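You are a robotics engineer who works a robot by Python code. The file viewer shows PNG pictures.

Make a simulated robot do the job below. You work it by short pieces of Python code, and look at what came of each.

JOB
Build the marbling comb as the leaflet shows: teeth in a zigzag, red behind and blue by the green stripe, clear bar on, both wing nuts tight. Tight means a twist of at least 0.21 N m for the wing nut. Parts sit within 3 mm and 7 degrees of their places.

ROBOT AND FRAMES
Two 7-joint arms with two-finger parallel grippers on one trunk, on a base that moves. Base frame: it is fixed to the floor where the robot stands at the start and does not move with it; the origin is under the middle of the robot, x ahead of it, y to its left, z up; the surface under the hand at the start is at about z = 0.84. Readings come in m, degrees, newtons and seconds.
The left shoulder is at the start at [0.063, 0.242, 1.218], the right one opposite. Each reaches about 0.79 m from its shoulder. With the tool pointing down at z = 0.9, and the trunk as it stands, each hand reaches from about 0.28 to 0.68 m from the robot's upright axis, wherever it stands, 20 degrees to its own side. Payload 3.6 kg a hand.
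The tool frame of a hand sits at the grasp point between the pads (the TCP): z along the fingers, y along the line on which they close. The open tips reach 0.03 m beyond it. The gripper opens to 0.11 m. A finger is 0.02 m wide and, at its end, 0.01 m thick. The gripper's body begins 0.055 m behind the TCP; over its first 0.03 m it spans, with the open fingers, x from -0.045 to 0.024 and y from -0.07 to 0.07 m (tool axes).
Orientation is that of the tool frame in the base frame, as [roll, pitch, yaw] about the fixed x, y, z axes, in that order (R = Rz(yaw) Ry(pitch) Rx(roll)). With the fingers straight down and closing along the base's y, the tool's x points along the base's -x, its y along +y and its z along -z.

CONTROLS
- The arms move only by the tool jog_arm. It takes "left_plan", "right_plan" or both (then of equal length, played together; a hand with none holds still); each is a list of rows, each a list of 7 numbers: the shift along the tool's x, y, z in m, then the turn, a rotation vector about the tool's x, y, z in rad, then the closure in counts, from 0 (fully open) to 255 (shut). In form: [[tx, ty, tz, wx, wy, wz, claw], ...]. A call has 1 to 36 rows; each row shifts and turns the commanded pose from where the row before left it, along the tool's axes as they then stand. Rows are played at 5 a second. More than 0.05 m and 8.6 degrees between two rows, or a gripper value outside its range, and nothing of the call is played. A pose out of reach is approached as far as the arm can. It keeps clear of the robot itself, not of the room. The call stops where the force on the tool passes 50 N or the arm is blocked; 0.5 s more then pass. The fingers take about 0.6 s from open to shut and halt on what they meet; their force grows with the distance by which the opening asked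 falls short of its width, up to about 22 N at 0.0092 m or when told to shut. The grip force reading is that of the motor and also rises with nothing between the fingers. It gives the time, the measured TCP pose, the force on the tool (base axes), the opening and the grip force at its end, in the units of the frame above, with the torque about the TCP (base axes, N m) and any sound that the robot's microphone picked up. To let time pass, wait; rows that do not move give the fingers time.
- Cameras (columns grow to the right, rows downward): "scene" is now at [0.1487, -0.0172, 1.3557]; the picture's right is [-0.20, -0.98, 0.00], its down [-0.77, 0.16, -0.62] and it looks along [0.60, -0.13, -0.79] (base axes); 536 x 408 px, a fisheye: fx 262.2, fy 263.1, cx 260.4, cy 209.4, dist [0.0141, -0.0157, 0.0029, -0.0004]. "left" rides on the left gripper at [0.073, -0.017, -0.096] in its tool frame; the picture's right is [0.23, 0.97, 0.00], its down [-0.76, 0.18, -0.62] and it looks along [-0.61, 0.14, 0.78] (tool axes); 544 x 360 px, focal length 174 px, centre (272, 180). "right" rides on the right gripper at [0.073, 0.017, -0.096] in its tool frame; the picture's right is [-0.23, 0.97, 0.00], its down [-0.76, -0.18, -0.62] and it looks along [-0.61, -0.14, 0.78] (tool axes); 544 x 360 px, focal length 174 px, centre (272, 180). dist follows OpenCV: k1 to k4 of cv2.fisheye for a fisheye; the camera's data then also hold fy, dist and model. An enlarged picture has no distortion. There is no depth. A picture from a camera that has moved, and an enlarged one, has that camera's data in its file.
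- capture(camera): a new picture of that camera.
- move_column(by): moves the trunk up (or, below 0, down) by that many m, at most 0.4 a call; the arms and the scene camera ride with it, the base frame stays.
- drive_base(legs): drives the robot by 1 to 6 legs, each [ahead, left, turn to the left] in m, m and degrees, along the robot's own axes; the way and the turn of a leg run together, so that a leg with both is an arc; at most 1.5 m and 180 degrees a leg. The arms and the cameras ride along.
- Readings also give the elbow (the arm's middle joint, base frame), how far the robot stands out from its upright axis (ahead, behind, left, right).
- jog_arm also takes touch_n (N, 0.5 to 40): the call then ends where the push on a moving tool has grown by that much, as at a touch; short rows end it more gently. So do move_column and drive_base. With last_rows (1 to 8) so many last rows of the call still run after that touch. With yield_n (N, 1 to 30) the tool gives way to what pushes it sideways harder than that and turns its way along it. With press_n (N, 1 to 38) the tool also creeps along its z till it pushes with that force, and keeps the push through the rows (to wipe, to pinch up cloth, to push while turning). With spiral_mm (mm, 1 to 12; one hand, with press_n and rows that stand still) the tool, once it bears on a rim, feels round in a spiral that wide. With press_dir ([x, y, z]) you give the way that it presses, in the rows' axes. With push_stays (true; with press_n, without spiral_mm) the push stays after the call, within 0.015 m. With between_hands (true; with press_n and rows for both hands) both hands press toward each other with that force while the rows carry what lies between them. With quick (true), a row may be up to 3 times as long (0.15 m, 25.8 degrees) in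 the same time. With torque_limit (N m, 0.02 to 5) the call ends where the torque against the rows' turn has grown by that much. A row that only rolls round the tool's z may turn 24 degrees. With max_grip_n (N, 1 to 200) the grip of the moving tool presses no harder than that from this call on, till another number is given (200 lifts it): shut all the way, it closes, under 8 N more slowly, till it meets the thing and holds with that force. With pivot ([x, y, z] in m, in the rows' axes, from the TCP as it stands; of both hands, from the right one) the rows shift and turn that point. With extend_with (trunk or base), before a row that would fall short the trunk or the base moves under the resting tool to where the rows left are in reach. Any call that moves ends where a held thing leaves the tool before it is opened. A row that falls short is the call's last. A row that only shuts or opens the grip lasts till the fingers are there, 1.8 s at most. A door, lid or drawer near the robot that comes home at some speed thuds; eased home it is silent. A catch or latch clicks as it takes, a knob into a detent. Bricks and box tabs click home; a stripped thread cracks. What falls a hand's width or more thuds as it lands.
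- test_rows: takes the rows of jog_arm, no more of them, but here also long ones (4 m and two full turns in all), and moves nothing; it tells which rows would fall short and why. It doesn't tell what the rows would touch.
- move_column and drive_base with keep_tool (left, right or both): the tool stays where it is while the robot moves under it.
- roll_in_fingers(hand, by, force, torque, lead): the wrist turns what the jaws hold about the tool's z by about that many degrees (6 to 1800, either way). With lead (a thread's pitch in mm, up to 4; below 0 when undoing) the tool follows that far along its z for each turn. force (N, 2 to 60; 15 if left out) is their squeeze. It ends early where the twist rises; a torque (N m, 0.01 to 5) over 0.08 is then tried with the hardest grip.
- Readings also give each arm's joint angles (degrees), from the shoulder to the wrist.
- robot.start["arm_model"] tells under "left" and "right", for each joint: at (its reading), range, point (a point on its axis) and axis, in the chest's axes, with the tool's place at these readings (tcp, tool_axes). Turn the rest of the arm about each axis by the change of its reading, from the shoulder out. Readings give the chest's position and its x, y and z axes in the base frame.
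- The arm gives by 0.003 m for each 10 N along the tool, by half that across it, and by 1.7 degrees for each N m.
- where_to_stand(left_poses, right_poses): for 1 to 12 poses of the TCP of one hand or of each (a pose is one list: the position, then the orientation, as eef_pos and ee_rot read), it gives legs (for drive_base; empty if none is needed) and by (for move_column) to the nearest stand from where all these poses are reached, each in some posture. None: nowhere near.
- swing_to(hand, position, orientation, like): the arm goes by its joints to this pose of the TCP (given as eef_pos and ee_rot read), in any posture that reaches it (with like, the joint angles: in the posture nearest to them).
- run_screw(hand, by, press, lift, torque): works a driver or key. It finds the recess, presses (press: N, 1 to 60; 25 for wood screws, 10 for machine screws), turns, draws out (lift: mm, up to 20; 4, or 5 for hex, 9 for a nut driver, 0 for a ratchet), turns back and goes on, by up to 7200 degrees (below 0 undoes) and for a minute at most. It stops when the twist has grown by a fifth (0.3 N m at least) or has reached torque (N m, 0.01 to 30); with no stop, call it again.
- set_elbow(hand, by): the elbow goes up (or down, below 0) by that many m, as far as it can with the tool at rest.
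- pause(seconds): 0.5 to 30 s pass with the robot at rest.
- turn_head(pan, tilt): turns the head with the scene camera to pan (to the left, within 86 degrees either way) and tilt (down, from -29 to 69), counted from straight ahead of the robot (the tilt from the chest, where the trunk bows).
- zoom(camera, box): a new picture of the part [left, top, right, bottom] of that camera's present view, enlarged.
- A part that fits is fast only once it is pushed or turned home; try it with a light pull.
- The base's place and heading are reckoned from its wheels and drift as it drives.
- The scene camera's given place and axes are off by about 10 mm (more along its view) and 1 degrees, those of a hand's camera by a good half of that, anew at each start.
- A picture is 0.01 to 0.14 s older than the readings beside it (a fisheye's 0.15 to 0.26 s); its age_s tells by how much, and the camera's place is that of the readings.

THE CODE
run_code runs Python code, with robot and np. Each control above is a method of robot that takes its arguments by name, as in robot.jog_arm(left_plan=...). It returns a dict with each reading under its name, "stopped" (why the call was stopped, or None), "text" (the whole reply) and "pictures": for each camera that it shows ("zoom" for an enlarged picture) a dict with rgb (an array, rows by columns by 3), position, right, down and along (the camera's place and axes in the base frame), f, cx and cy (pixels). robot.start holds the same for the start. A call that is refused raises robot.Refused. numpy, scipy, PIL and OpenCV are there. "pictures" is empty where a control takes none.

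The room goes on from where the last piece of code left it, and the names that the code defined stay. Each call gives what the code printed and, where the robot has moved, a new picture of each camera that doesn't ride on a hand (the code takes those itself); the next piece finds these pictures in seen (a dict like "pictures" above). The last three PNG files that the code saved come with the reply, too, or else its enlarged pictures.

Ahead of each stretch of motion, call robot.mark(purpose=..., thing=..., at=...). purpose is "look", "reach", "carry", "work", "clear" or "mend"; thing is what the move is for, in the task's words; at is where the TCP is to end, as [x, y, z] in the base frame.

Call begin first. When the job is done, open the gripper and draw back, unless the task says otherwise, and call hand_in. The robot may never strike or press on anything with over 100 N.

Request:
begin()

```text
The code runs in /workdir/runs/start0.
clock: 0.0
left_eef_pos: [0.3892, 0.1978, 1.2204]
left_ee_rot: [-180.0, 0.0, -179.9]
left_ft_force: [-0.1, 0.4, 1.0]
left_moment: [-0.02, -0.03, 0.03]
left_opening: 0.1098
left_grasp_force: 0.1
left_joint angles: [133.5, 46.6, -97.6, 112.8, 162.2, -121.3, 108.4]
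left_elbow: [0.2531, 0.4454, 1.3564]
right_eef_pos: [0.4105, -0.183, 1.236]
right_ee_rot: [180.0, 0.0, 179.9]
right_ft_force: [-0.1, -0.7, 0.0]
right_moment: [-0.01, -0.01, 0.01]
right_opening: 0.1098
right_grasp_force: 0.1
right_joint angles: [129.6, 41.9, -92.3, 105.7, -106.3, 127.5, -159.0]
right_elbow: [0.2761, -0.43, 1.3532]
trunk travel left (down, up): [-0.333, 0.43]
robot x, y, heading: [0.0009, 0.0018, -0.1]
stands out: [0.466, 0.27, 0.514, 0.492]
chest position: [0.0438, 0.0013, 1.2199]
chest axes: [[0.9928, 0.0, -0.1197], [0.0, 1.0, 0.0], [0.1197, 0.0, 0.9928]]
head pan, tilt: [-11.8, 51.9]
at 0 s; pictures: scene
```

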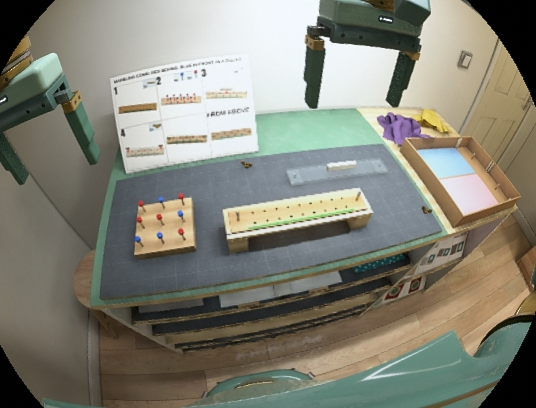

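```python
from PIL import Image
import json
print(robot.start.keys())
print(robot.start['arm_model'])
def save(p,name):
    Image.fromarray(p['rgb']).save(name)
z1=robot.zoom(camera='scene',box=[105,50,265,175]); save(z1['pictures']['zoom'],'leaf.png')
print(z1['text']); 
print({k:v for k,v in z1['pictures']['zoom'].items() if k!='rgb'}, z1['pictures']['zoom']['rgb'].shape)
z2=robot.zoom(camera='scene',box=[120,180,220,270]); save(z2['pictures']['zoom'],'teeth.png')
z3=robot.zoom(camera='scene',box=[210,150,400,265]); save(z3['pictures']['zoom'],'comb.png')
```

```text
dict_keys(['stopped', 'text', 'clock', 'left_eef_pos', 'left_ee_rot', 'left_ft_force', 'left_moment', 'left_opening', 'left_grasp_force', 'left_joint angles', 'left_elbow', 'right_eef_pos', 'right_ee_rot', 'right_ft_force', 'right_moment', 'right_opening', 'right_grasp_force', 'right_joint angles', 'right_elbow', 'trunk travel left (down, up)', 'robot x, y, heading', 'stands out', 'chest position', 'chest axes', 'head pan, tilt', 'pictures', 'arm_model'])
{'left': {'at': [133.52, 46.63, -97.61, 112.82, 162.22, -121.31, 108.39], 'range': [[-66.0, 170.0], [-23.0, 147.0], [-147.0, 147.0], [2.0, 144.0], [-164.0, 164.0], [-164.0, 164.0], [-172.0, 172.0]], 'point': [[0.0194, 0.1737, 0.0002], [0.0194, 0.2417, 0.0002], [0.066, 0.3097, 0.0445], [0.1926, 0.4487, 0.1595], [0.2472, 0.3767, 0.1938], [0.3201, 0.1986, 0.2302], [0.3267, 0.1986, 0.1756]], 'axis': [[0.0, -1.0, 0.0], [-0.6889, 0.0, 0.7248], [-0.4977, -0.727, -0.4731], [0.6131, 0.0909, -0.7848], [-0.3724, 0.9093, -0.1856], [-0.876, 0.2725, 0.3979], [-0.1199, 0.0001, 0.9928]], 'slides': [False, False, False, False, False, False, False], 'tcp': [0.3429, 0.1986, 0.0416], 'tool_axes': [[-0.9928, -0.001, -0.1199], [-0.0009, 1.0, -0.0002], [0.1199, -0.0001, -0.9928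]]}, 'right': {'at': [129.56, 41.92, -92.27, 105.74, -106.3, 127.48, -159.0], 'range': [[-66.0, 170.0], [-23.0, 147.0], [-147.0, 147.0], [2.0, 144.0], [-164.0, 164.0], [-164.0, 164.0], [-172.0, 172.0]], 'point': [[0.0194, -0.1737, 0.0002], [0.0194, -0.2417, 0.0002], [0.0731, -0.3042, 0.0446], [0.214, -0.4285, 0.1597], [0.268, -0.3587, 0.1993], [0.3392, -0.183, 0.2485], [0.3458, -0.1831, 0.1939]], 'axis': [[0.0, -1.0, 0.0], [0.6372, 0.0, -0.7707], [0.5735, -0.668, 0.4742], [-0.6163, 0.0295, 0.787], [0.364, 0.8969, 0.2514], [-0.2486, 0.8082, -0.5339], [0.1197, -0.0001, -0.9928]], 'slides': [False, False, False, False, False, False, False], 'tcp': [0.362, -0.1831, 0.0598], 'tool_axes': [[-0.9928, -0.0005, -0.1197], [-0.0005, 1.0, -0.0002], [0.1197, -0.0001, -0.9928]]}}
2.53 times; it has an f, cx and cy of its own
{'position': array([ 0.1487, -0.0172,  1.3557]), 'right': array([-2.042e-01, -9.789e-01,  1.000e-04]), 'down': array([-0.7705,  0.1607, -0.6168]), 'along': array([ 0.6038, -0.1261, -0.7871]), 'f': 663.7, 'cx': 522.7, 'cy': 578.6, 'age_s': 0.195} (536, 536, 3)
at 0 s; pictures: leaf.png, teeth.png, comb.png
```

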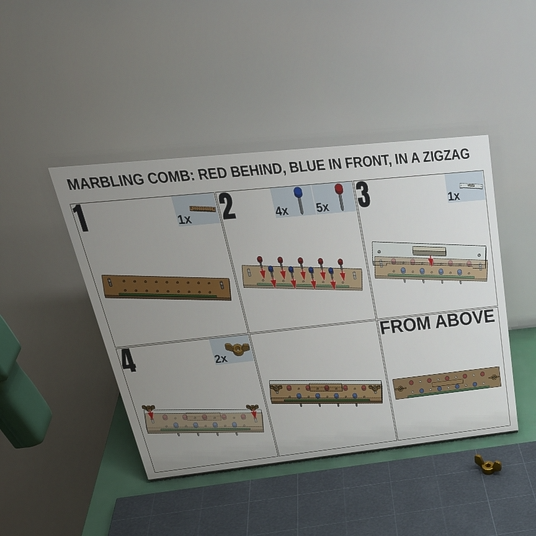

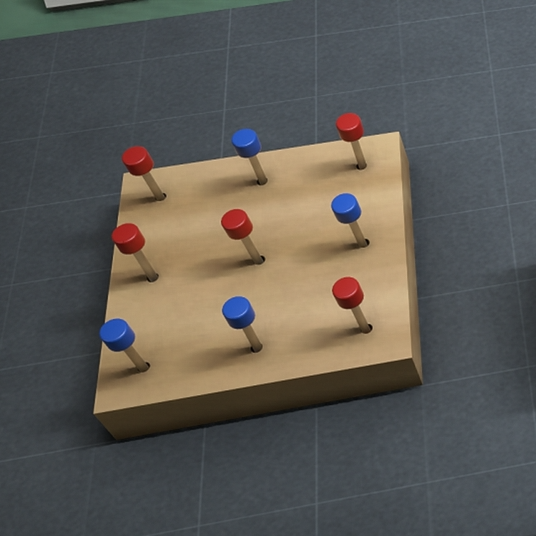

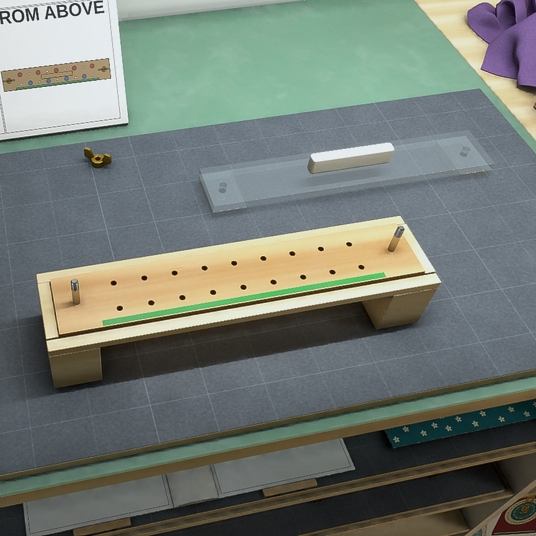

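```python
def Z(box,name,cam='scene'):
    r=robot.zoom(camera=cam,box=box); p=r['pictures']['zoom']; save(p,name); print(name,r['text']); return p
a=Z([157,68,207,118],'l2.png')
b=Z([203,103,258,158],'l6.png')
c=Z([160,115,215,165],'l5.png')
```

```text
l2.png 7.63 times; it has an f, cx and cy of its own
l6.png 7.63 times; it has an f, cx and cy of its own
l5.png 7.63 times; it has an f, cx and cy of its own
at 0 s; pictures: l2.png, l6.png, l5.png
```

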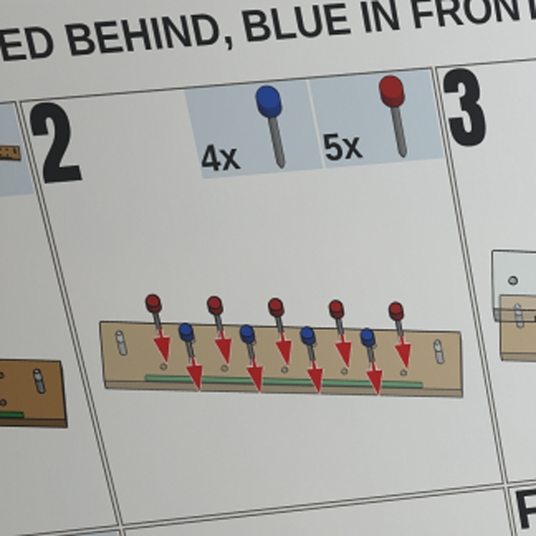

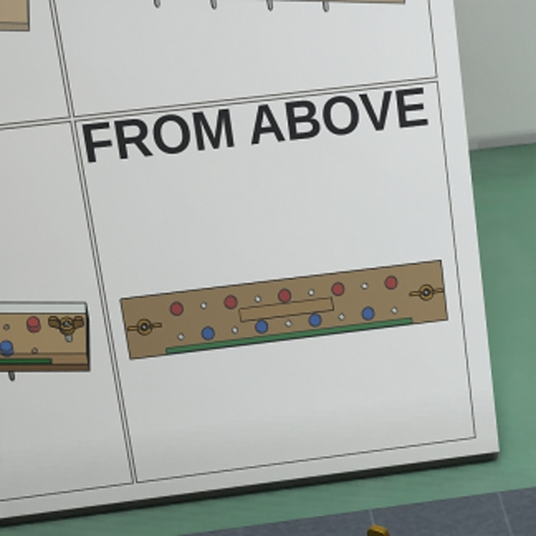

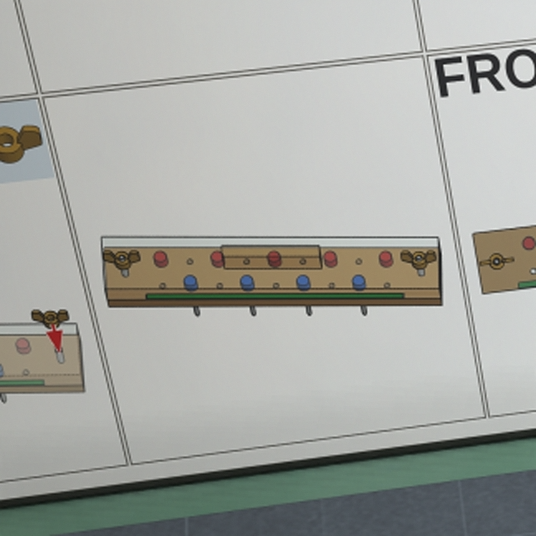

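```python
a=Z([200,60,256,110],'l3.png')
b=Z([115,120,170,170],'l4.png')
c=Z([112,80,167,130],'l1.png')
```

```text
l3.png 7.63 times; it has an f, cx and cy of its own
l4.png 7.19 times; it has an f, cx and cy of its own
l1.png 6.47 times; it has an f, cx and cy of its own
at 0 s; pictures: l3.png, l4.png, l1.png
```

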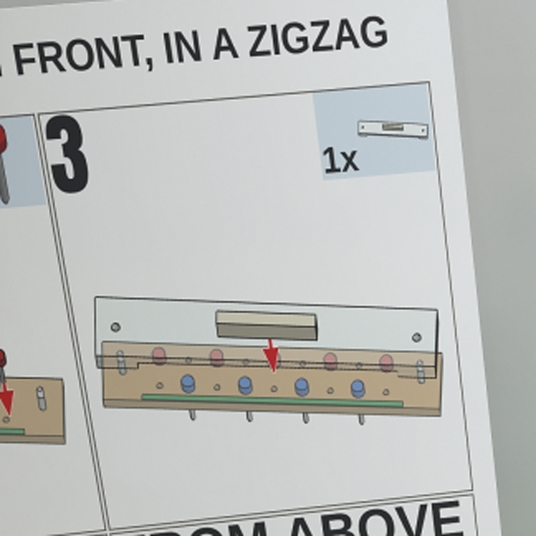

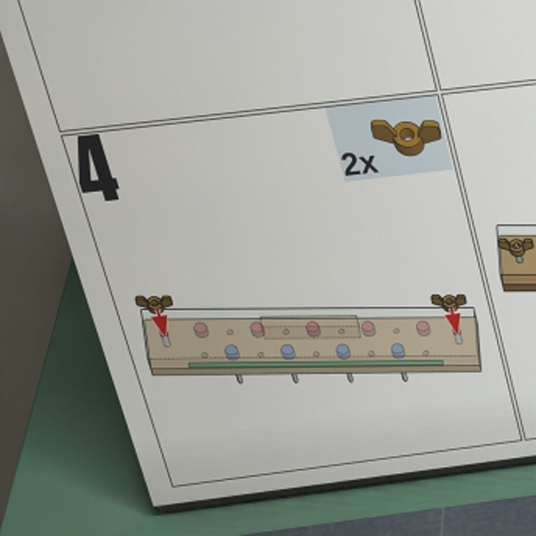

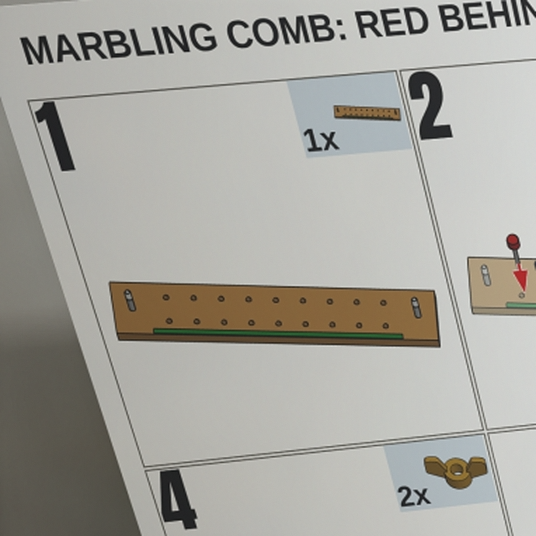

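```python
cL=Z([218,185,298,260],'cL.png')
cR=Z([300,170,380,245],'cR.png')
bar=Z([280,130,395,215],'bar.png')
```

```text
cL.png 6.58 times; it has an f, cx and cy of its own
cR.png 5.99 times; it has an f, cx and cy of its own
bar.png 4.03 times; it has an f, cx and cy of its own
at 0 s; pictures: cL.png, cR.png, bar.png
```

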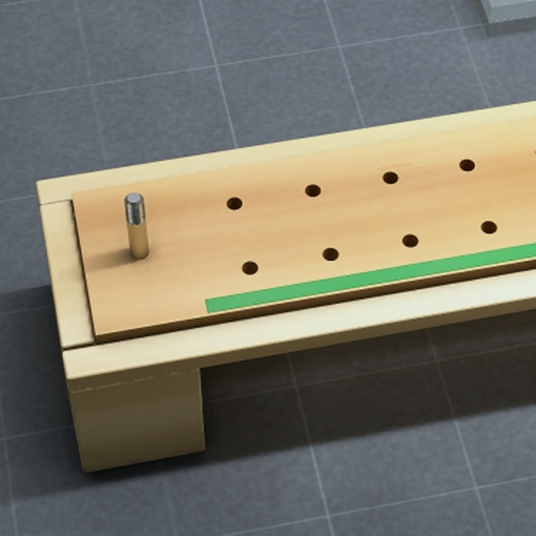

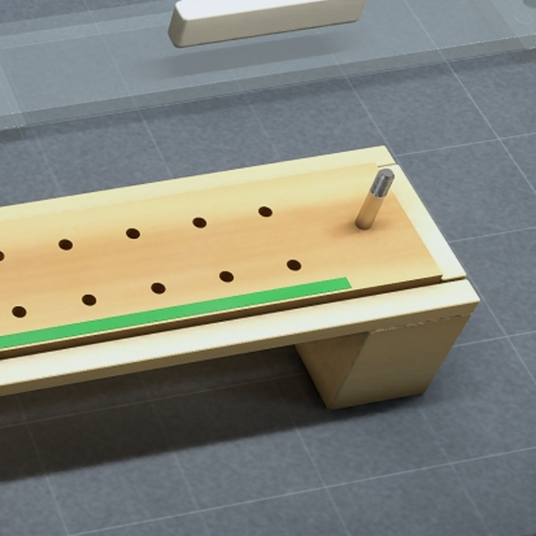

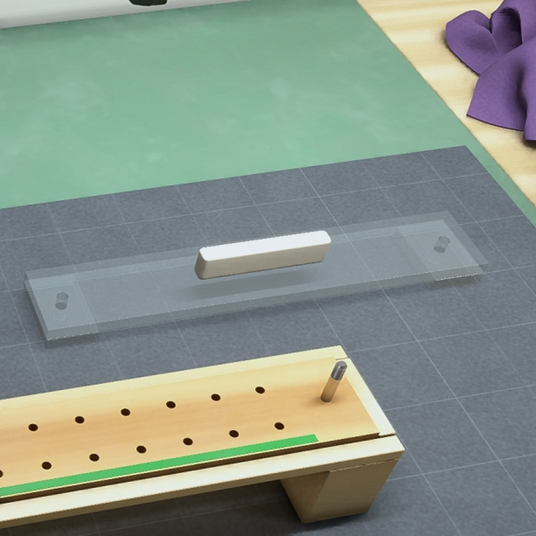

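```python
n1=Z([232,150,262,180],'n1.png')
n2=Z([412,195,442,225],'n2.png')
L0=robot.capture(camera='left')['pictures']['left']; R0=robot.capture(camera='right')['pictures']['right']
Image.fromarray(np.vstack([L0['rgb'],R0['rgb']])).resize((1088,1440),Image.LANCZOS).save('hands.png')
print({k:v for k,v in L0.items() if k!='rgb'});print({k:v for k,v in R0.items() if k!='rgb'})
```

```text
n1.png 7.63 times; it has an f, cx and cy of its own
n2.png 7.63 times; it has an f, cx and cy of its own
{'position': array([0.3181, 0.1822, 1.315 ]), 'right': array([-2.282e-01,  9.736e-01,  2.000e-04]), 'down': array([0.7617, 0.1784, 0.6228]), 'along': array([ 0.6064,  0.1423, -0.7823]), 'f': 173.7, 'cx': 272.0, 'cy': 180.0, 'age_s': 0.037}
{'position': array([ 0.338 , -0.1667,  1.3291]), 'right': array([2.281e-01, 9.737e-01, 1.000e-04]), 'down': array([ 0.7614, -0.1785,  0.6231]), 'along': array([ 0.6068, -0.142 , -0.782 ]), 'f': 173.7, 'cx': 272.0, 'cy': 180.0, 'age_s': 0.034}
at 0 s; pictures: n1.png, n2.png, hands.png
```

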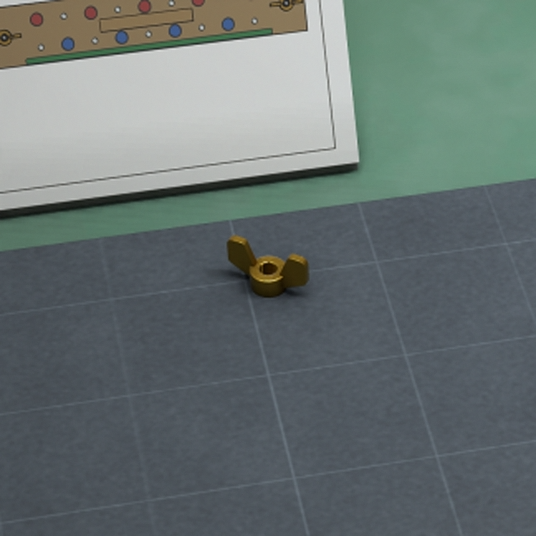

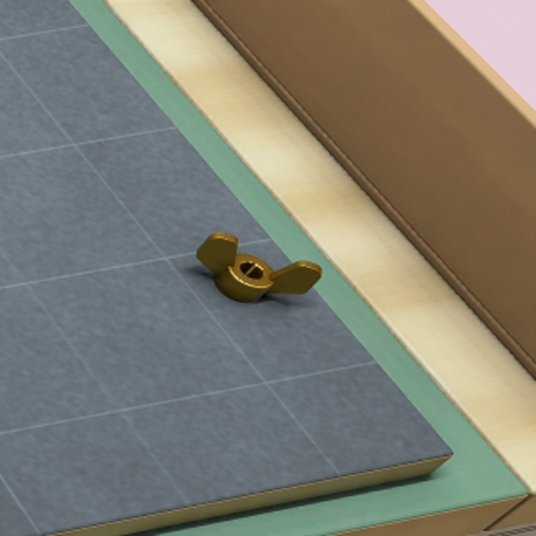

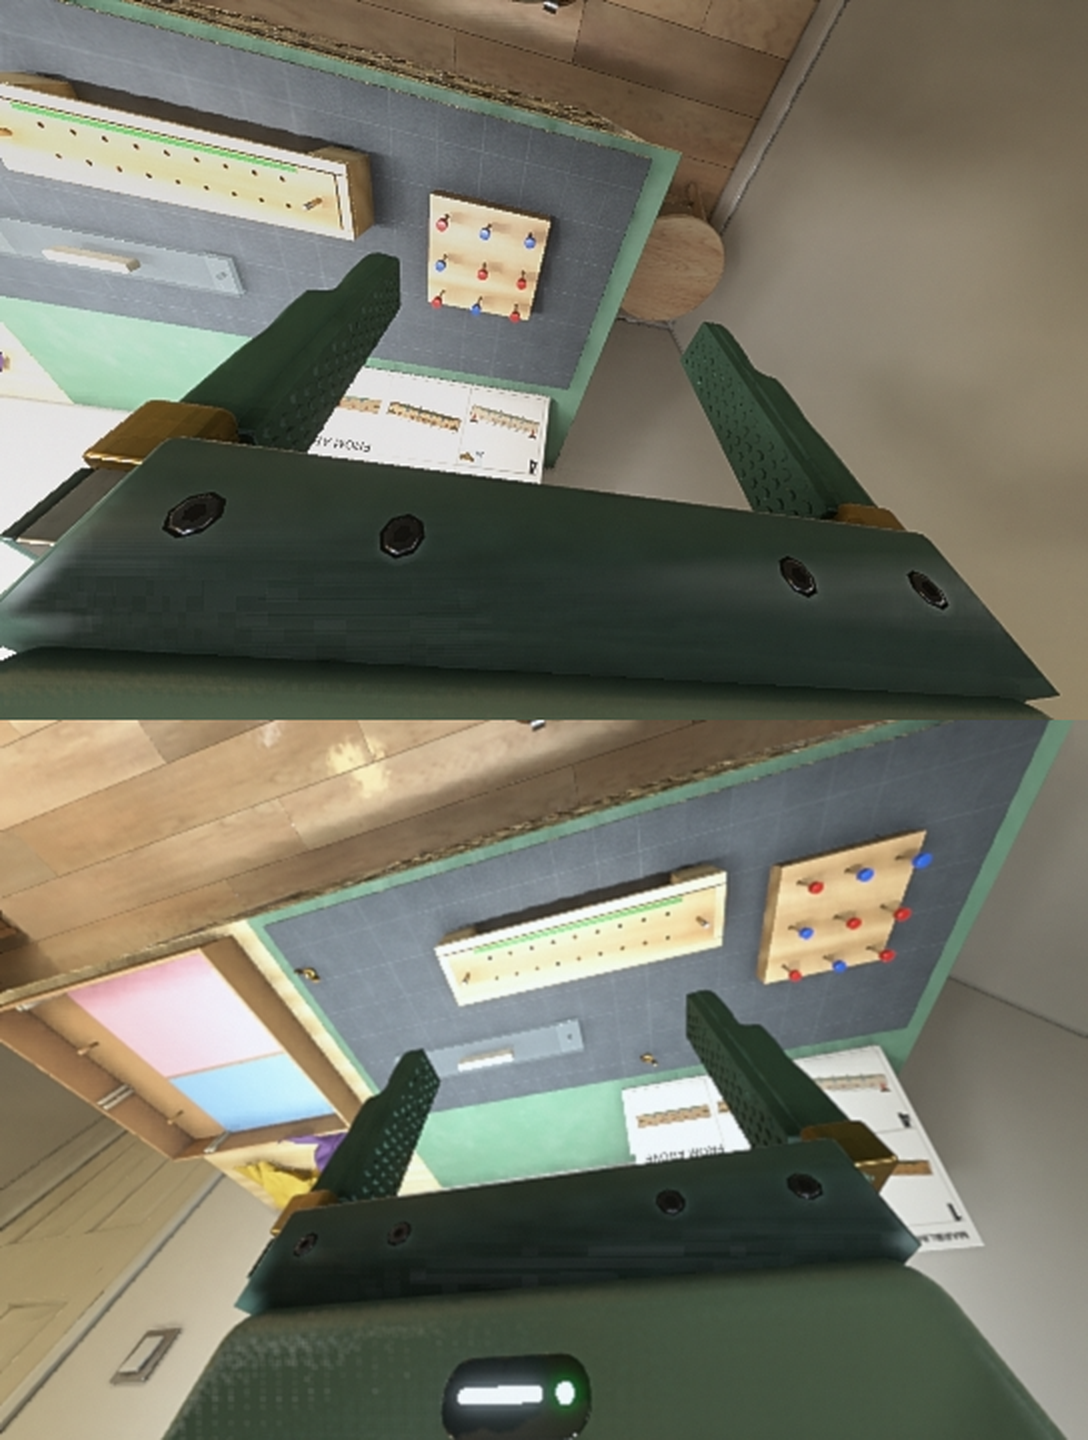

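```python
import cv2
from scipy.spatial.transform import Rotation as Rot
from scipy.optimize import least_squares
def Zq(box,cam):
    return robot.zoom(camera=cam,box=box)['pictures']['zoom']
def ray(p,u,v):
    d=p['right']*(u-p['cx'])/p['f']+p['down']*(v-p['cy'])/p['f']+p['along']; return d/np.linalg.norm(d)
def proj(p,P):
    d=np.asarray(P)-p['position']; z=d@p['along']; return np.stack([p['cx']+p['f']*(d@p['right'])/z, p['cy']+p['f']*(d@p['down'])/z],-1)
def onz(p,u,v,z):
    d=ray(p,u,v); return p['position']+d*(z-p['position'][2])/d[2]
def tri(obs):
    A=np.zeros((3,3));b=np.zeros(3)
    for p,u,v in obs:
        d=ray(p,u,v);M=np.eye(3)-np.outer(d,d);A+=M;b+=M@p['position']
    P=np.linalg.solve(A,b)
    return P,[round(1000*np.linalg.norm(np.cross(P-p['position'],ray(p,u,v))),1) for p,u,v in obs]
sT=z2['pictures']['zoom']; sC=z3['pictures']['zoom']
lT=Zq([205,85,285,165],'left'); lC1=Zq([90,45,190,125],'left'); lC2=Zq([0,30,100,110],'left')
rT=Zq([375,50,470,140],'right'); rC1=Zq([285,65,370,135],'right'); rC2=Zq([212,80,297,150],'right')
for p in (lT,lC1,lC2,rT,rC1,rC2): print(p['rgb'].shape,p['f'],p['cx'],p['cy'])
def mont(ps,name,cols=2):
    h=max(p['rgb'].shape[0] for p in ps); w=max(p['rgb'].shape[1] for p in ps)
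    rows=(len(ps)+cols-1)//cols
    M=np.zeros((rows*h,cols*w,3),np.uint8)
    for i,p in enumerate(ps):
        im=p['rgb']; M[(i//cols)*h:(i//cols)*h+im.shape[0],(i%cols)*w:(i%cols)*w+im.shape[1]]=im
    Image.fromarray(M).save(name)
mont([lT,rT],'a.png'); mont([lC2,lC1],'b.png'); mont([rC2,rC1],'c.png')
```

```text
(360, 544, 3) 781.8 393.5 427.5
(360, 544, 3) 781.8 866.0 607.5
(360, 544, 3) 781.8 1224.0 675.0
(360, 544, 3) 694.9 -330.0 520.0
(360, 544, 3) 893.4 -13.4 591.4
(360, 544, 3) 893.4 362.0 514.3
at 0 s; pictures: a.png, b.png, c.png
```

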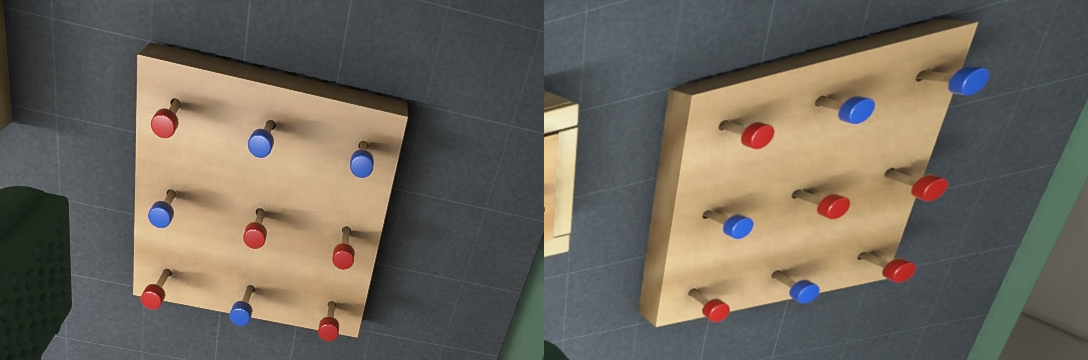

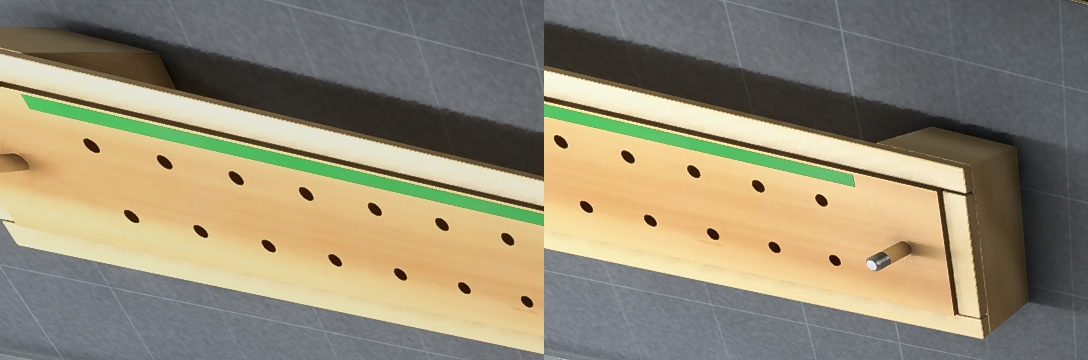

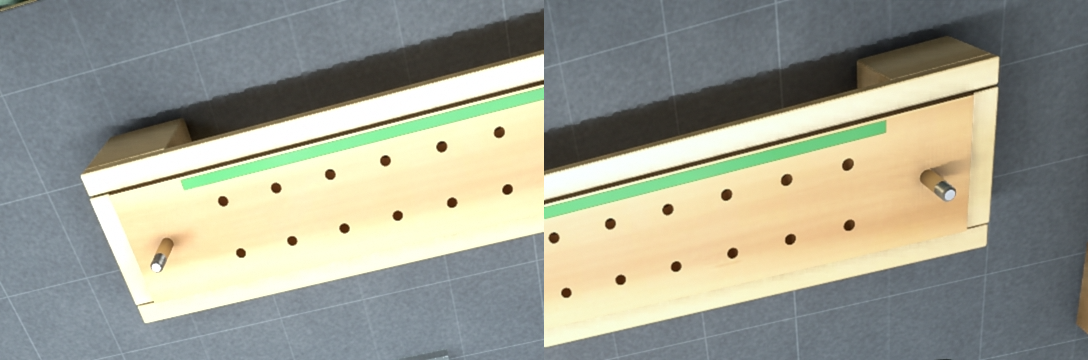

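```python
from scipy import ndimage as ndi
def holes(p,thr=0.55,amin=12,amax=400,size=31):
    im=p['rgb'].astype(float); g=im[...,0]*0.5+im[...,1]*0.5
    bg=cv2.medianBlur(g.astype(np.uint8),size).astype(float)
    m=(g<thr*bg)&(bg>150)
    lab,n=ndi.label(m); out=[]
    for i,s in enumerate(ndi.find_objects(lab)):
        mm=lab[s]==i+1; a=mm.sum(); h,w=mm.shape
        if amin<=a<=amax and a>0.55*h*w and max(h,w)<2.2*min(h,w) and s[0].start>0 and s[1].start>0 and s[0].stop<g.shape[0] and s[1].stop<g.shape[1]:
            yy,xx=np.nonzero(mm); out.append((xx.mean()+s[1].start+0.5,yy.mean()+s[0].start+0.5,a))
    return np.array(out)
def heads(p,amin=60):
    im=p['rgb'].astype(float); R,G,B=im[...,0],im[...,1],im[...,2]; out=[]
    for c,m in (('r',(R>1.65*G)&(R>1.5*B)&(R>70)&(G<1.35*B+8)),('b',(B>1.55*R)&(B>1.25*G)&(B>70))):
        m=ndi.binary_fill_holes(ndi.binary_closing(m,iterations=2))
        lab,n=ndi.label(m)
        for i,s in enumerate(ndi.find_objects(lab)):
            mm=lab[s]==i+1
            if mm.sum()>=amin:
                yy,xx=np.nonzero(mm); out.append((c,xx.mean()+s[1].start+0.5,yy.mean()+s[0].start+0.5,int(mm.sum())))
    return out
np.set_printoptions(precision=4,suppress=True,linewidth=160)
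for n,p in (('cL',cL),('cR',cR),('lC1',lC1),('lC2',lC2),('rC1',rC1),('rC2',rC2)):
    H=holes(p); print(n,len(H))
    for u,v,a in H: print('  ',round(u,1),round(v,1),a,onz(p,u,v,0.89))
for n,p in (('sT',sT),('lT',lT),('rT',rT)):
    print(n)
    for c,u,v,a in heads(p): print('  ',c,round(u,1),round(v,1),a,onz(p,u,v,0.89))
```

```text
cL 9
   467.3 165.4 141.0 [ 0.4991 -0.155   0.89  ]
   390.6 178.0 145.0 [ 0.4992 -0.1277  0.89  ]
   313.1 190.9 146.0 [ 0.4991 -0.1005  0.89  ]
   234.5 203.7 149.0 [ 0.4992 -0.0732  0.89  ]
   134.4 206.8 45.0 [ 0.5048 -0.0398  0.89  ]
   489.1 227.5 157.0 [ 0.4719 -0.155   0.89  ]
   410.4 241.0 154.0 [ 0.4719 -0.1278  0.89  ]
   330.8 254.5 162.0 [ 0.4719 -0.1005  0.89  ]
   250.1 268.3 163.0 [ 0.4719 -0.0733  0.89  ]
cR 10
   380.8 192.3 32.0 [ 0.4992 -0.3399  0.89  ]
   265.5 212.0 103.0 [ 0.499  -0.2913  0.89  ]
   199.7 222.8 106.0 [ 0.499  -0.2641  0.89  ]
   133.0 233.7 113.0 [ 0.499  -0.2369  0.89  ]
   65.6 244.8 110.0 [ 0.4991 -0.2096  0.89  ]
   294.0 265.3 117.0 [ 0.4718 -0.2913  0.89  ]
   226.6 276.7 117.0 [ 0.4718 -0.2642  0.89  ]
   158.3 288.4 121.0 [ 0.4718 -0.2369  0.89  ]
   89.1 300.3 122.0 [ 0.4717 -0.2096  0.89  ]
   19.2 312.0 126.0 [ 0.4718 -0.1824  0.89  ]
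lC1 10
   16.7 141.8 118.0 [ 0.4657 -0.1942  0.89  ]
   83.9 156.9 114.0 [ 0.4654 -0.1657  0.89  ]
   149.7 171.6 113.0 [ 0.4651 -0.1373  0.89  ]
   214.1 186.2 107.0 [ 0.4649 -0.1088  0.89  ]
   277.4 200.3 103.0 [ 0.4646 -0.0803  0.89  ]
   42.5 207.0 104.0 [ 0.4943 -0.1938  0.89  ]
   106.4 220.7 101.0 [ 0.4939 -0.1653  0.89  ]
   169.1 234.1 96.0 [ 0.4936 -0.1369  0.89  ]
   230.7 247.4 92.0 [ 0.4934 -0.1083  0.89  ]
   290.9 260.4 94.0 [ 0.4931 -0.0799  0.89  ]
lC2 14
   91.7 145.9 132.0 [ 0.4669 -0.3079  0.89  ]
   164.6 162.1 127.0 [ 0.4665 -0.2795  0.89  ]
   236.2 178.3 126.0 [ 0.4663 -0.2511  0.89  ]
   306.2 193.9 121.0 [ 0.4659 -0.2226  0.89  ]
   374.9 209.4 117.0 [ 0.4657 -0.1941  0.89  ]
   131.6 216.6 114.0 [ 0.4953 -0.3076  0.89  ]
   442.0 224.4 115.0 [ 0.4654 -0.1657  0.89  ]
   200.9 231.4 112.0 [ 0.495  -0.2791  0.89  ]
   507.7 239.2 108.0 [ 0.4651 -0.1373  0.89  ]
   268.8 246.0 107.0 [ 0.4948 -0.2507  0.89  ]
   335.3 260.3 101.0 [ 0.4944 -0.2222  0.89  ]
   400.4 274.3 98.0 [ 0.4942 -0.1939  0.89  ]
   464.4 288.2 100.0 [ 0.4939 -0.1654  0.89  ]
   527.0 301.6 95.0 [ 0.4937 -0.1369  0.89  ]
rC1 12
   303.7 164.9 99.0 [ 0.4699 -0.0492  0.89  ]
   242.6 180.0 98.0 [ 0.4701 -0.0767  0.89  ]
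   182.6 194.9 95.0 [ 0.4703 -0.1041  0.89  ]
   123.9 209.6 90.0 [ 0.4706 -0.1315  0.89  ]
   66.4 223.9 89.0 [ 0.4708 -0.1589  0.89  ]
   305.4 225.5 92.0 [ 0.4973 -0.0488  0.89  ]
   10.0 237.9 85.0 [ 0.471  -0.1863  0.89  ]
   246.4 239.5 86.0 [ 0.4975 -0.0763  0.89  ]
   188.6 253.2 84.0 [ 0.4977 -0.1038  0.89  ]
   132.1 266.7 79.0 [ 0.4979 -0.1312  0.89  ]
   76.8 280.0 77.0 [ 0.4981 -0.1586  0.89  ]
   22.3 292.9 75.0 [ 0.4983 -0.186   0.89  ]
rC2 13
   499.3 132.4 89.0 [ 0.4705 -0.1315  0.89  ]
   441.9 146.7 88.0 [ 0.4707 -0.1589  0.89  ]
   385.5 160.8 83.0 [ 0.471  -0.1862  0.89  ]
   330.1 174.5 82.0 [ 0.4712 -0.2136  0.89  ]
   276.2 188.1 78.0 [ 0.4715 -0.2408  0.89  ]
   507.6 189.5 80.0 [ 0.4979 -0.1312  0.89  ]
   223.1 201.2 76.0 [ 0.4717 -0.268   0.89  ]
   452.1 202.8 78.0 [ 0.4981 -0.1586  0.89  ]
   397.9 215.8 74.0 [ 0.4983 -0.1859  0.89  ]
   344.5 228.5 69.0 [ 0.4985 -0.2132  0.89  ]
   292.3 240.8 67.0 [ 0.4986 -0.2404  0.89  ]
   241.0 253.3 65.0 [ 0.499  -0.2677  0.89  ]
   157.3 258.5 61.0 [ 0.4919 -0.3103  0.89  ]
sT
   r 350.1 126.8 600 [0.5833 0.0874 0.89  ]
   r 137.8 160.0 648 [0.5826 0.1922 0.89  ]
   r 236.8 223.2 656 [0.5318 0.1419 0.89  ]
   r 128.0 238.2 737 [0.5333 0.1925 0.89  ]
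   r 348.1 291.9 696 [0.4807 0.09   0.89  ]
   b 246.7 141.0 592 [0.5843 0.1391 0.89  ]
   b 346.7 206.8 553 [0.5311 0.0899 0.89  ]
   b 238.9 310.7 650 [0.4805 0.139  0.89  ]
   b 116.9 333.3 739 [0.4794 0.1924 0.89  ]
lT
   r 164.3 123.7 589 [0.4746 0.0941 0.89  ]
   r 254.6 236.4 451 [0.5276 0.1484 0.89  ]
   r 343.0 257.2 427 [0.5289 0.201  0.89  ]
   r 152.2 297.8 418 [0.5822 0.0921 0.89  ]
   r 328.4 330.3 369 [0.5805 0.2015 0.89  ]
   b 260.0 144.5 477 [0.474  0.1449 0.89  ]
   b 361.6 164.7 454 [0.4723 0.2004 0.89  ]
   b 159.8 216.4 402 [0.5278 0.0942 0.89  ]
   b 239.9 315.5 367 [0.5825 0.1458 0.89  ]
rT
   r 213.7 135.7 658 [0.4799 0.1134 0.89  ]
   r 386.1 188.0 699 [0.5325 0.2184 0.89  ]
   r 289.9 206.6 597 [0.5309 0.1667 0.89  ]
   r 355.6 270.7 582 [0.582  0.2188 0.89  ]
   r 172.2 310.9 450 [0.5837 0.112  0.89  ]
   b 426.0 80.8 905 [0.4776 0.218  0.89  ]
   b 312.9 110.2 690 [0.4789 0.1634 0.89  ]
   b 194.5 227.1 498 [0.5306 0.1142 0.89  ]
   b 261.0 292.8 497 [0.5838 0.1649 0.89  ]
at 0 s; pictures: none, as the robot has not moved
```

```python
rB=Zq([190,140,300,195],'right'); lB=Zq([0,95,130,160],'left')
rN1=Zq([305,155,345,185],'right'); rN2=Zq([135,112,175,142],'right')
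mont([rB,lB,rN1,rN2],'a.png')
for z in (0.84,):
    print('nut1',onz(n1,268,285,z),'nut2',onz(n2,243,287,z))
    print('mat corner',onz(n2,451,455,z),'table edge',onz(sC,0,500,z-0.005),onz(sC,535,400,z-0.005))
    print('bar',onz(bar,47,339,z),onz(bar,483,274,z))
    lf=z1['pictures']['zoom']
    print('leaflet',onz(lf,149,479,z),onz(lf,520,430,z))
```

```text
nut1 [ 0.7042 -0.0931  0.84  ] nut2 [ 0.4382 -0.5588  0.84  ]
mat corner [ 0.3681 -0.5795  0.84  ] table edge [0.3502 0.0462 0.835 ] [ 0.343  -0.4098  0.835 ]
bar [ 0.6079 -0.1994  0.84  ] [ 0.6056 -0.5173  0.84  ]
leaflet [0.7682 0.2805 0.84  ] [ 0.7662 -0.1428  0.84  ]
at 0 s; pictures: a.png
```

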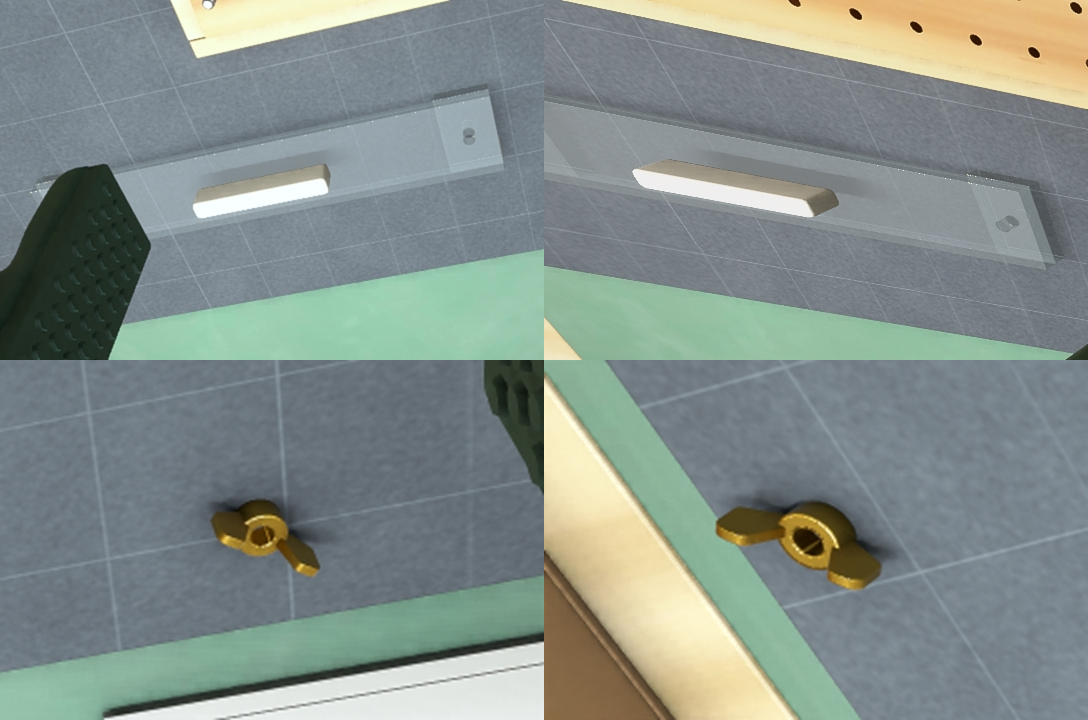

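```python
def corr(p,e):
    Rm=np.stack([p['right'],p['down'],p['along']],1)
    U,_,Vt=np.linalg.svd(Rm); Rm=U@Vt
    q=dict(p); q['position']=p['position']+Rm@e[:3]; R2=Rm@Rot.from_rotvec(e[3:]).as_matrix()
    q['right'],q['down'],q['along']=R2[:,0],R2[:,1],R2[:,2]; return q
def hole_xyz(g,row,k):  # row 0 front,1 back ; k 0..8 from left (+y) to right
    c,s=np.cos(g[3]),np.sin(g[3]); dx=(row-0.5)*g[4]; dy=-(k-4)*g[5]
    return np.array([g[0]+c*dx-s*dy,g[1]+s*dx+c*dy,g[2]])
obsH=[]
for cam,p,y0,dy,xm in (('s',cL,-0.0732,0.02726,0.4855),('s',cR,-0.0732,0.02726,0.4855),('l',lC1,-0.080,0.02846,0.48),('l',lC2,-0.080,0.02846,0.48),('r',rC1,-0.049,0.02738,0.4845),('r',rC2,-0.049,0.02738,0.4845)):
    for u,v,a in holes(p):
        P=onz(p,u,v,0.89); kf=(y0-P[1])/dy; k=int(round(kf))
        if 0<=k<=8 and abs(kf-k)<0.2: obsH.append((cam,p,int(P[0]>xm),k,u,v))
print(len(obsH))
obsP={}
for cam,p,y0 in (('s',sT,0.192),('l',lT,0.201),('r',rT,0.218)):
    for c,u,v,a in heads(p):
        P=onz(p,u,v,0.89); i=int(round((P[0]-0.477)/0.053)); j=int(round((y0-P[1])/0.053))
        obsP.setdefault(('head',i,j,c),[]).append((cam,p,u,v))
obsP['studL']=[('s',cL,134.5,199),('l',lC1,872.5-544,265.5),('r',rC1,949.5-544,195)]
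obsP['studR']=[('s',cR,386.5,175),('r',rC2,156.5,267)]
obsP['nut1']=[('s',n1,268,268),('r',rN1,262,537-360)]
obsP['nut2']=[('s',n2,252,271),('r',rN2,808-544,541-360)]
obsP['blkFL']=[('s',sT,94,413),('l',lT,408,116),('r',rT,978-544,23)]
obsP['blkFR']=[('s',sT,412,358),('l',lT,138,55),('r',rT,691-544,95)]
obsP['blkBR']=[('s',sT,399,132),('l',lT,133,294),('r',rT,656-544,326)]
obsP['blkFRlow']=[('s',sT,423,383),('l',lT,153,43),('r',rT,671-544,90)]
obsP['bh_FR']=[('s',sT,367,328),('l',lT,176,104),('r',rT,724-544,125)]
obsP['bh_FL']=[('s',sT,145,367),('l',lT,364,146),('r',rT,922-544,77)]
obsP['bh_BR']=[('s',sT,361,166),('l',lT,168,273),('r',rT,693-544,292)]
obsP['barHL']=[('s',bar,61.5,297),('l',lB,1003-544,225),('r',rB,469,139)]
keys=list(obsP); P0=[tri([(p,u,v) for c,p,u,v in obsP[k]])[0] for k in keys]
def res(x):
    E={'s':x[0:6],'l':x[6:12],'r':x[12:18]}; g=x[18:24]; r=[]
    for c,sp,sr in (('s',0.008,0.012),('l',0.004,0.007),('r',0.004,0.007)):
        r+=list(E[c][:3]/sp)+list(E[c][3:]/sr)
    cache={}
    def Q(c,p):
        if id(p) not in cache: cache[id(p)]=corr(p,E[c])
        return cache[id(p)]
    for c,p,row,k,u,v in obsH: r+=list((proj(Q(c,p),hole_xyz(g,row,k))-[u,v])/0.4)
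    for i,k in enumerate(keys):
        for c,p,u,v in obsP[k]: r+=list((proj(Q(c,p),x[24+3*i:27+3*i])-[u,v])/(1.0 if k[0]=='head' else 1.5))
    return np.array(r)
x0=np.concatenate([np.zeros(18),[0.485,-0.18,0.89,0,0.027,0.027]]+P0)
S=least_squares(res,x0,x_scale=0.01); x=S.x
cov=np.linalg.inv(S.jac.T@S.jac); sd=np.sqrt(np.diag(cov))
print(S.cost,len(S.fun)); print(x[:18].reshape(3,6)); print('grid',x[18:24],sd[18:24])
PT={k:x[24+3*i:27+3*i] for i,k in enumerate(keys)}
for k in keys: print(k,PT[k])
E0={'s':x[0:6].copy(),'l':x[6:12].copy(),'r':x[12:18].copy()}; G0=x[18:24].copy()
```

```text
65
17.670779775381867 268
[[-0.0072 -0.0039 -0.0067  0.0004 -0.0073 -0.0102]
 [-0.0028 -0.0019  0.0104 -0.0015 -0.0013 -0.0036]
 [-0.0015  0.0004 -0.0092 -0.0053 -0.0077 -0.0069]]
grid [ 0.473  -0.164   0.9185  0.0124  0.0261  0.0261] [0.004  0.0039 0.0069 0.0044 0.0004 0.0004]
('head', 2, 2, 'r') [0.5696 0.0964 0.9119]
('head', 2, 0, 'r') [0.5673 0.1979 0.9122]
('head', 1, 1, 'r') [0.5187 0.1486 0.9119]
('head', 1, 0, 'r') [0.5197 0.1975 0.912 ]
('head', 0, 2, 'r') [0.47   0.0978 0.9115]
('head', 2, 1, 'b') [0.5691 0.1464 0.9127]
('head', 1, 2, 'b') [0.5187 0.0983 0.9122]
('head', 0, 1, 'b') [0.4688 0.1452 0.9122]
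('head', 0, 0, 'b') [0.467  0.1967 0.9124]
studL [ 0.4715 -0.0267  0.9464]
studR [ 0.475  -0.3016  0.9454]
nut1 [ 0.6988 -0.0788  0.8625]
nut2 [ 0.4424 -0.54    0.8626]
blkFL [0.4482 0.2165 0.8808]
blkFR [0.4502 0.0766 0.8796]
blkBR [0.5893 0.0782 0.8811]
blkFRlow [0.4506 0.0772 0.8545]
bh_FR [0.4697 0.0967 0.8808]
bh_FL [0.4686 0.197  0.8807]
bh_BR [0.5699 0.0983 0.8808]
barHL [ 0.6227 -0.198   0.8727]
at 0 s; pictures: none, as the robot has not moved
```

```python
D=[180,0,180]
lp=[[0.57,0.198,0.94]+D,[0.57,0.198,1.04]+D,[0.47,0.198,0.94]+D,[0.487,-0.268,0.95]+D,[0.487,-0.268,1.04]+D,[0.47,-0.027,0.97]+D]
rp=[[0.62,-0.335,0.90]+D,[0.473,-0.164,0.97]+D,[0.442,-0.54,0.885]+D,[0.475,-0.30,0.97]+D]
for name,kw in (('teeth',dict(left_poses=lp)),('teeth+nut',dict(left_poses=lp+[[0.70,-0.079,0.885]+D])),('right',dict(right_poses=rp)),('all',dict(left_poses=lp+[[0.70,-0.079,0.885]+D],right_poses=rp)),('all-nut1',dict(left_poses=lp,right_poses=rp))):
    print(name,robot.where_to_stand(**kw)['text'])
p=Zq([180,330,360,408],'scene'); save(p,'a.png')
s0=robot.start['pictures']['scene']; print({k:v for k,v in s0.items() if k!='rgb'})
```

```text
teeth legs: [[0.075, -0.225, 0.0]]
by: 0.0
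teeth+nut legs: [[0.075, -0.15, 0.0], [0.0, 0.0, -15.0]]
by: -0.1
right legs: [[0.075, 0.0, 0.0]]
by: -0.1
all legs: [[0.075, -0.075, 0.0], [0.0, 0.0, -15.0]]
by: -0.2
all-nut1 legs: [[0.075, -0.225, 0.0]]
by: -0.1
{'position': array([ 0.1487, -0.0172,  1.3557]), 'right': array([-0.2042, -0.9789,  0.0001]), 'down': array([-0.7705,  0.1607, -0.6168]), 'along': array([ 0.6038, -0.1261, -0.7871]), 'f': 262.2, 'cx': 260.4, 'cy': 209.4, 'fy': 263.1, 'dist': array([ 0.0141, -0.0157,  0.0029, -0.0004]), 'model': 'fisheye', 'age_s': 0.195}
at 0 s; pictures: scene, a.png
```

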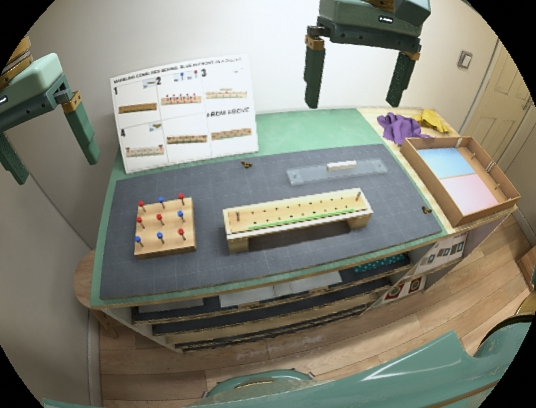

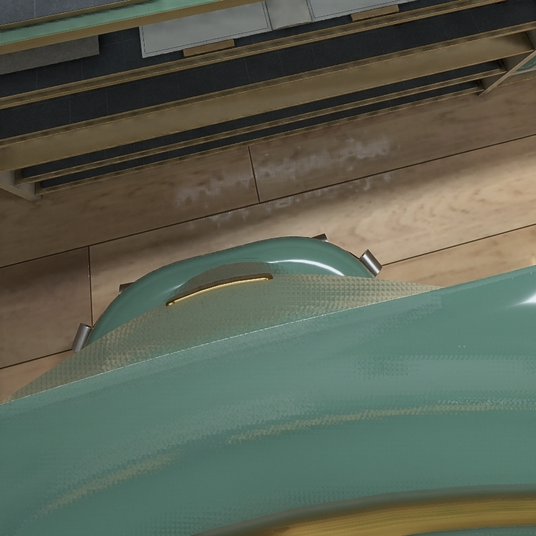

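```python
q=corr(p,E0['s'])
for z in (0.1,0.2,0.3): print(z,'base front',onz(q,240,247,z),'wheel',onz(q,378,262,z),onz(q,78,335,z))
print('cupboard foot',onz(q,38,198,0),onz(q,484,92,0))
qs=corr(sC,E0['s']); print('table edge',onz(qs,0,500,0.848),onz(qs,535,400,0.848))
AM=robot.start['arm_model']
def fk(hand,qd):
    m=AM[hand]; Rm=np.eye(3); t=np.zeros(3); pts=[]
    for i in range(7):
        a=np.array(m['axis'][i]); a=a/np.linalg.norm(a); pp=np.array(m['point'][i])
        pts.append(Rm@pp+t)
        Ri=Rot.from_rotvec(a*np.radians(qd[i]-m['at'][i])).as_matrix()
        t=Rm@(pp-Ri@pp)+t; Rm=Rm@Ri
    return Rm@np.array(m['tcp'])+t, Rm@np.array(m['tool_axes']).T, np.array(pts)
print(fk('left',AM['left']['at'])[:2])
def Rdown(yaw): return Rot.from_euler('xyz',[180,0,180+yaw],degrees=True).as_matrix()
def ik(hand,P,Rt,q0,chest,CA,w=0.0005):
    rg=np.array(AM[hand]['range']); lo,hi=rg[:,0]+2,rg[:,1]-2
    Pc=CA@(np.array(P)-chest); Rc=CA@Rt
    def f(qd):
        pp,RR,_=fk(hand,qd); return np.concatenate([(pp-Pc)*1000,Rot.from_matrix(RR@Rc.T).as_rotvec()*300,w*(qd-q0)*10])
    s=least_squares(f,np.clip(q0,lo+.1,hi-.1),bounds=(lo,hi),max_nfev=60); return s.x,np.linalg.norm(s.fun[:6])
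CA0=np.array(robot.start['chest axes']); C0=np.array(robot.start['chest position'])
def stand(bx,by,bh,dz):
    Rz=Rot.from_euler('z',bh,degrees=True).as_matrix()
    return np.array([bx,by,0])+Rz@(C0+[0,0,dz]), CA0@Rz.T
for st in ((0.05,-0.2,0,-0.1),(0.05,-0.15,-10,-0.15),(0.05,-0.12,-15,-0.15)):
    ch,CA=stand(*st); print(st)
    for hand,pl in (('left',lp+[[0.70,-0.079,0.885]]),('right',rp)):
        q0=np.array(AM[hand]['at'])
        for P in pl:
            qq,e=ik(hand,P[:3],Rdown(0),q0,ch,CA); print('  ',hand,P[:3],qq.round(0),round(e,1))
```

```text
0.1 base front [ 0.2053 -0.0288  0.1   ] wheel [ 0.1395 -0.2564  0.1   ] [0.142  0.2501 0.1   ]
0.2 base front [ 0.2009 -0.0273  0.2   ] wheel [ 0.1403 -0.2369  0.2   ] [0.1426 0.2295 0.2   ]
0.3 base front [ 0.1964 -0.0258  0.3   ] wheel [ 0.141  -0.2174  0.3   ] [0.1431 0.2089 0.3   ]
cupboard foot [0.3617 0.3409 0.    ] [ 0.3757 -0.5989  0.    ]
table edge [0.3479 0.055  0.848 ] [ 0.3466 -0.3966  0.848 ]
(array([0.3429, 0.1986, 0.0416]), array([[-0.9928, -0.0009,  0.1199],
       [-0.001 ,  1.    , -0.0001],
       [-0.1199, -0.0002, -0.9928]]))
(0.05, -0.2, 0, -0.1)
   left [0.57, 0.198, 0.94] [ 105.   59. -100.   85.  128. -106.   59.] 0.0
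   left [0.57, 0.198, 1.04] [ 115.   57.  -96.   81.  142. -125.   68.] 0.0
   left [0.47, 0.198, 0.94] [ 112.   75. -105.  111.  127. -107.   69.] 0.0
   left [0.487, -0.268, 0.95] [107.  -0. -99.  83. 132. -99. 113.] 0.0
   left [0.487, -0.268, 1.04] [ 116.   -1.  -93.   79.  145. -110.  115.] 0.0
   left [0.47, -0.027, 0.97] [ 111.   44.  -98.  116.  132. -105.  105.] 0.0
   left [0.7, -0.079, 0.885] [  96.   -2. -109.   20.  138.  -99.   52.] 0.0
   right [0.62, -0.335, 0.9] [  99.   23.  -99.   73. -117.  100. -161.] 0.0
   right [0.473, -0.164, 0.97] [ 104.    7.  -91.   93. -118.  109. -129.] 0.0
   right [0.442, -0.54, 0.885] [ 106.   73. -109.  121. -122.   96. -161.] 0.0
   right [0.475, -0.3, 0.97] [ 107.   31.  -94.  110. -115.  107. -135.] 0.0
(0.05, -0.15, -10, -0.15)
   left [0.57, 0.198, 0.94] [ 116.   72. -103.   98.  136. -117.   75.] 0.0
   left [0.57, 0.198, 1.04] [ 127.   67. -101.   91.  154. -137.   86.] 0.0
   left [0.47, 0.198, 0.94] [ 124.   88. -106.  122.  140. -123.   88.] 0.0
   left [0.487, -0.268, 0.95] [ 116.    4. -100.   84.  141. -100.  118.] 0.0
   left [0.487, -0.268, 1.04] [ 126.    2.  -99.   77.  155. -110.  118.] 0.0
   left [0.47, -0.027, 0.97] [ 121.   49. -100.  121.  142. -108.  116.] 0.0
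   left [0.7, -0.079, 0.885] [ 103.   18. -103.   50.  133. -103.   74.] 0.0
   right [0.62, -0.335, 0.9] [ 114.    9. -119.   62.  -90.   90. -170.] 10.2
   right [0.473, -0.164, 0.97] [ 111.    2.  -90.   87. -112.  112. -141.] 0.0
   right [0.442, -0.54, 0.885] [ 137.   51. -143.  109.  -93.   77. -170.] 0.0
   right [0.475, -0.3, 0.97] [ 112.   25.  -92.  101. -112.  112. -150.] 0.0
(0.05, -0.12, -15, -0.15)
   left [0.57, 0.198, 0.94] [ 119.   78. -105.  105.  136. -118.   81.] 0.0
   left [0.57, 0.198, 1.04] [ 132.   73. -103.   98.  157. -140.   95.] 0.0
   left [0.47, 0.198, 0.94] [ 126.   93. -105.  127.  143. -127.   96.] 0.0
   left [0.487, -0.268, 0.95] [ 116.    5. -101.   83.  141. -100.  121.] 0.0
   left [0.487, -0.268, 1.04] [ 126.    3. -100.   76.  155. -109.  120.] 0.0
   left [0.47, -0.027, 0.97] [ 123.   50. -101.  124.  143. -107.  121.] 0.0
   left [0.7, -0.079, 0.885] [ 103.   23. -103.   57.  132. -102.   80.] 0.0
   right [0.62, -0.335, 0.9] [ 113.    7. -119.   62.  -90.   87. -170.] 28.3
   right [0.473, -0.164, 0.97] [ 111.    1.  -90.   86. -112.  111. -146.] 0.0
   right [0.442, -0.54, 0.885] [ 135.   44. -144.  105.  -90.   72. -170.] 19.6
   right [0.475, -0.3, 0.97] [ 112.   23.  -93.   97. -112.  111. -157.] 0.0
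at 0 s; pictures: none, as the robot has not moved
```

```python
robot.mark(purpose='reach',thing='teeth',at=[0.47,0.0,1.10])
r=robot.move_column(by=-0.12); print(r['text'])
def grab(cam):
    return robot.capture(camera=cam)['pictures'][cam]
L1=grab('left');R1=grab('right')
mont([L1,R1],'a.png',cols=1)
```

```text
clock: 2.0
left_eef_pos: [0.3886, 0.1989, 1.1011]
left_ee_rot: [-180.0, 0.1, 180.0]
left_ft_force: [-0.5, 0.0, -0.3]
left_moment: [-0.03, -0.03, 0.01]
left_opening: 0.1098
left_grasp_force: 0.0
left_joint angles: [155.8, 47.7, -111.2, 120.9, 163.9, -109.9, 102.2]
left_elbow: [0.2531, 0.4545, 1.2714]
right_eef_pos: [0.41, -0.1827, 1.1168]
right_ee_rot: [180.0, 0.1, -180.0]
right_ft_force: [0.3, -0.2, 0.4]
right_moment: [0.0, 0.0, -0.04]
right_opening: 0.1098
right_grasp_force: 0.2
right_joint angles: [138.5, 44.9, -90.3, 114.2, -102.1, 126.7, -152.4]
right_elbow: [0.303, -0.4417, 1.2332]
trunk travel left (down, up): [-0.213, 0.55]
robot x, y, heading: [0.0008, 0.0018, -0.1]
stands out: [0.465, 0.27, 0.525, 0.503]
chest position: [0.0842, 0.0009, 1.1002]
chest axes: [[0.9719, 0.0, -0.2353], [0.0, 1.0, 0.0], [0.2353, 0.0, 0.9719]]
head pan, tilt: [-11.8, 51.9]
at 2 s; pictures: scene, a.png
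```

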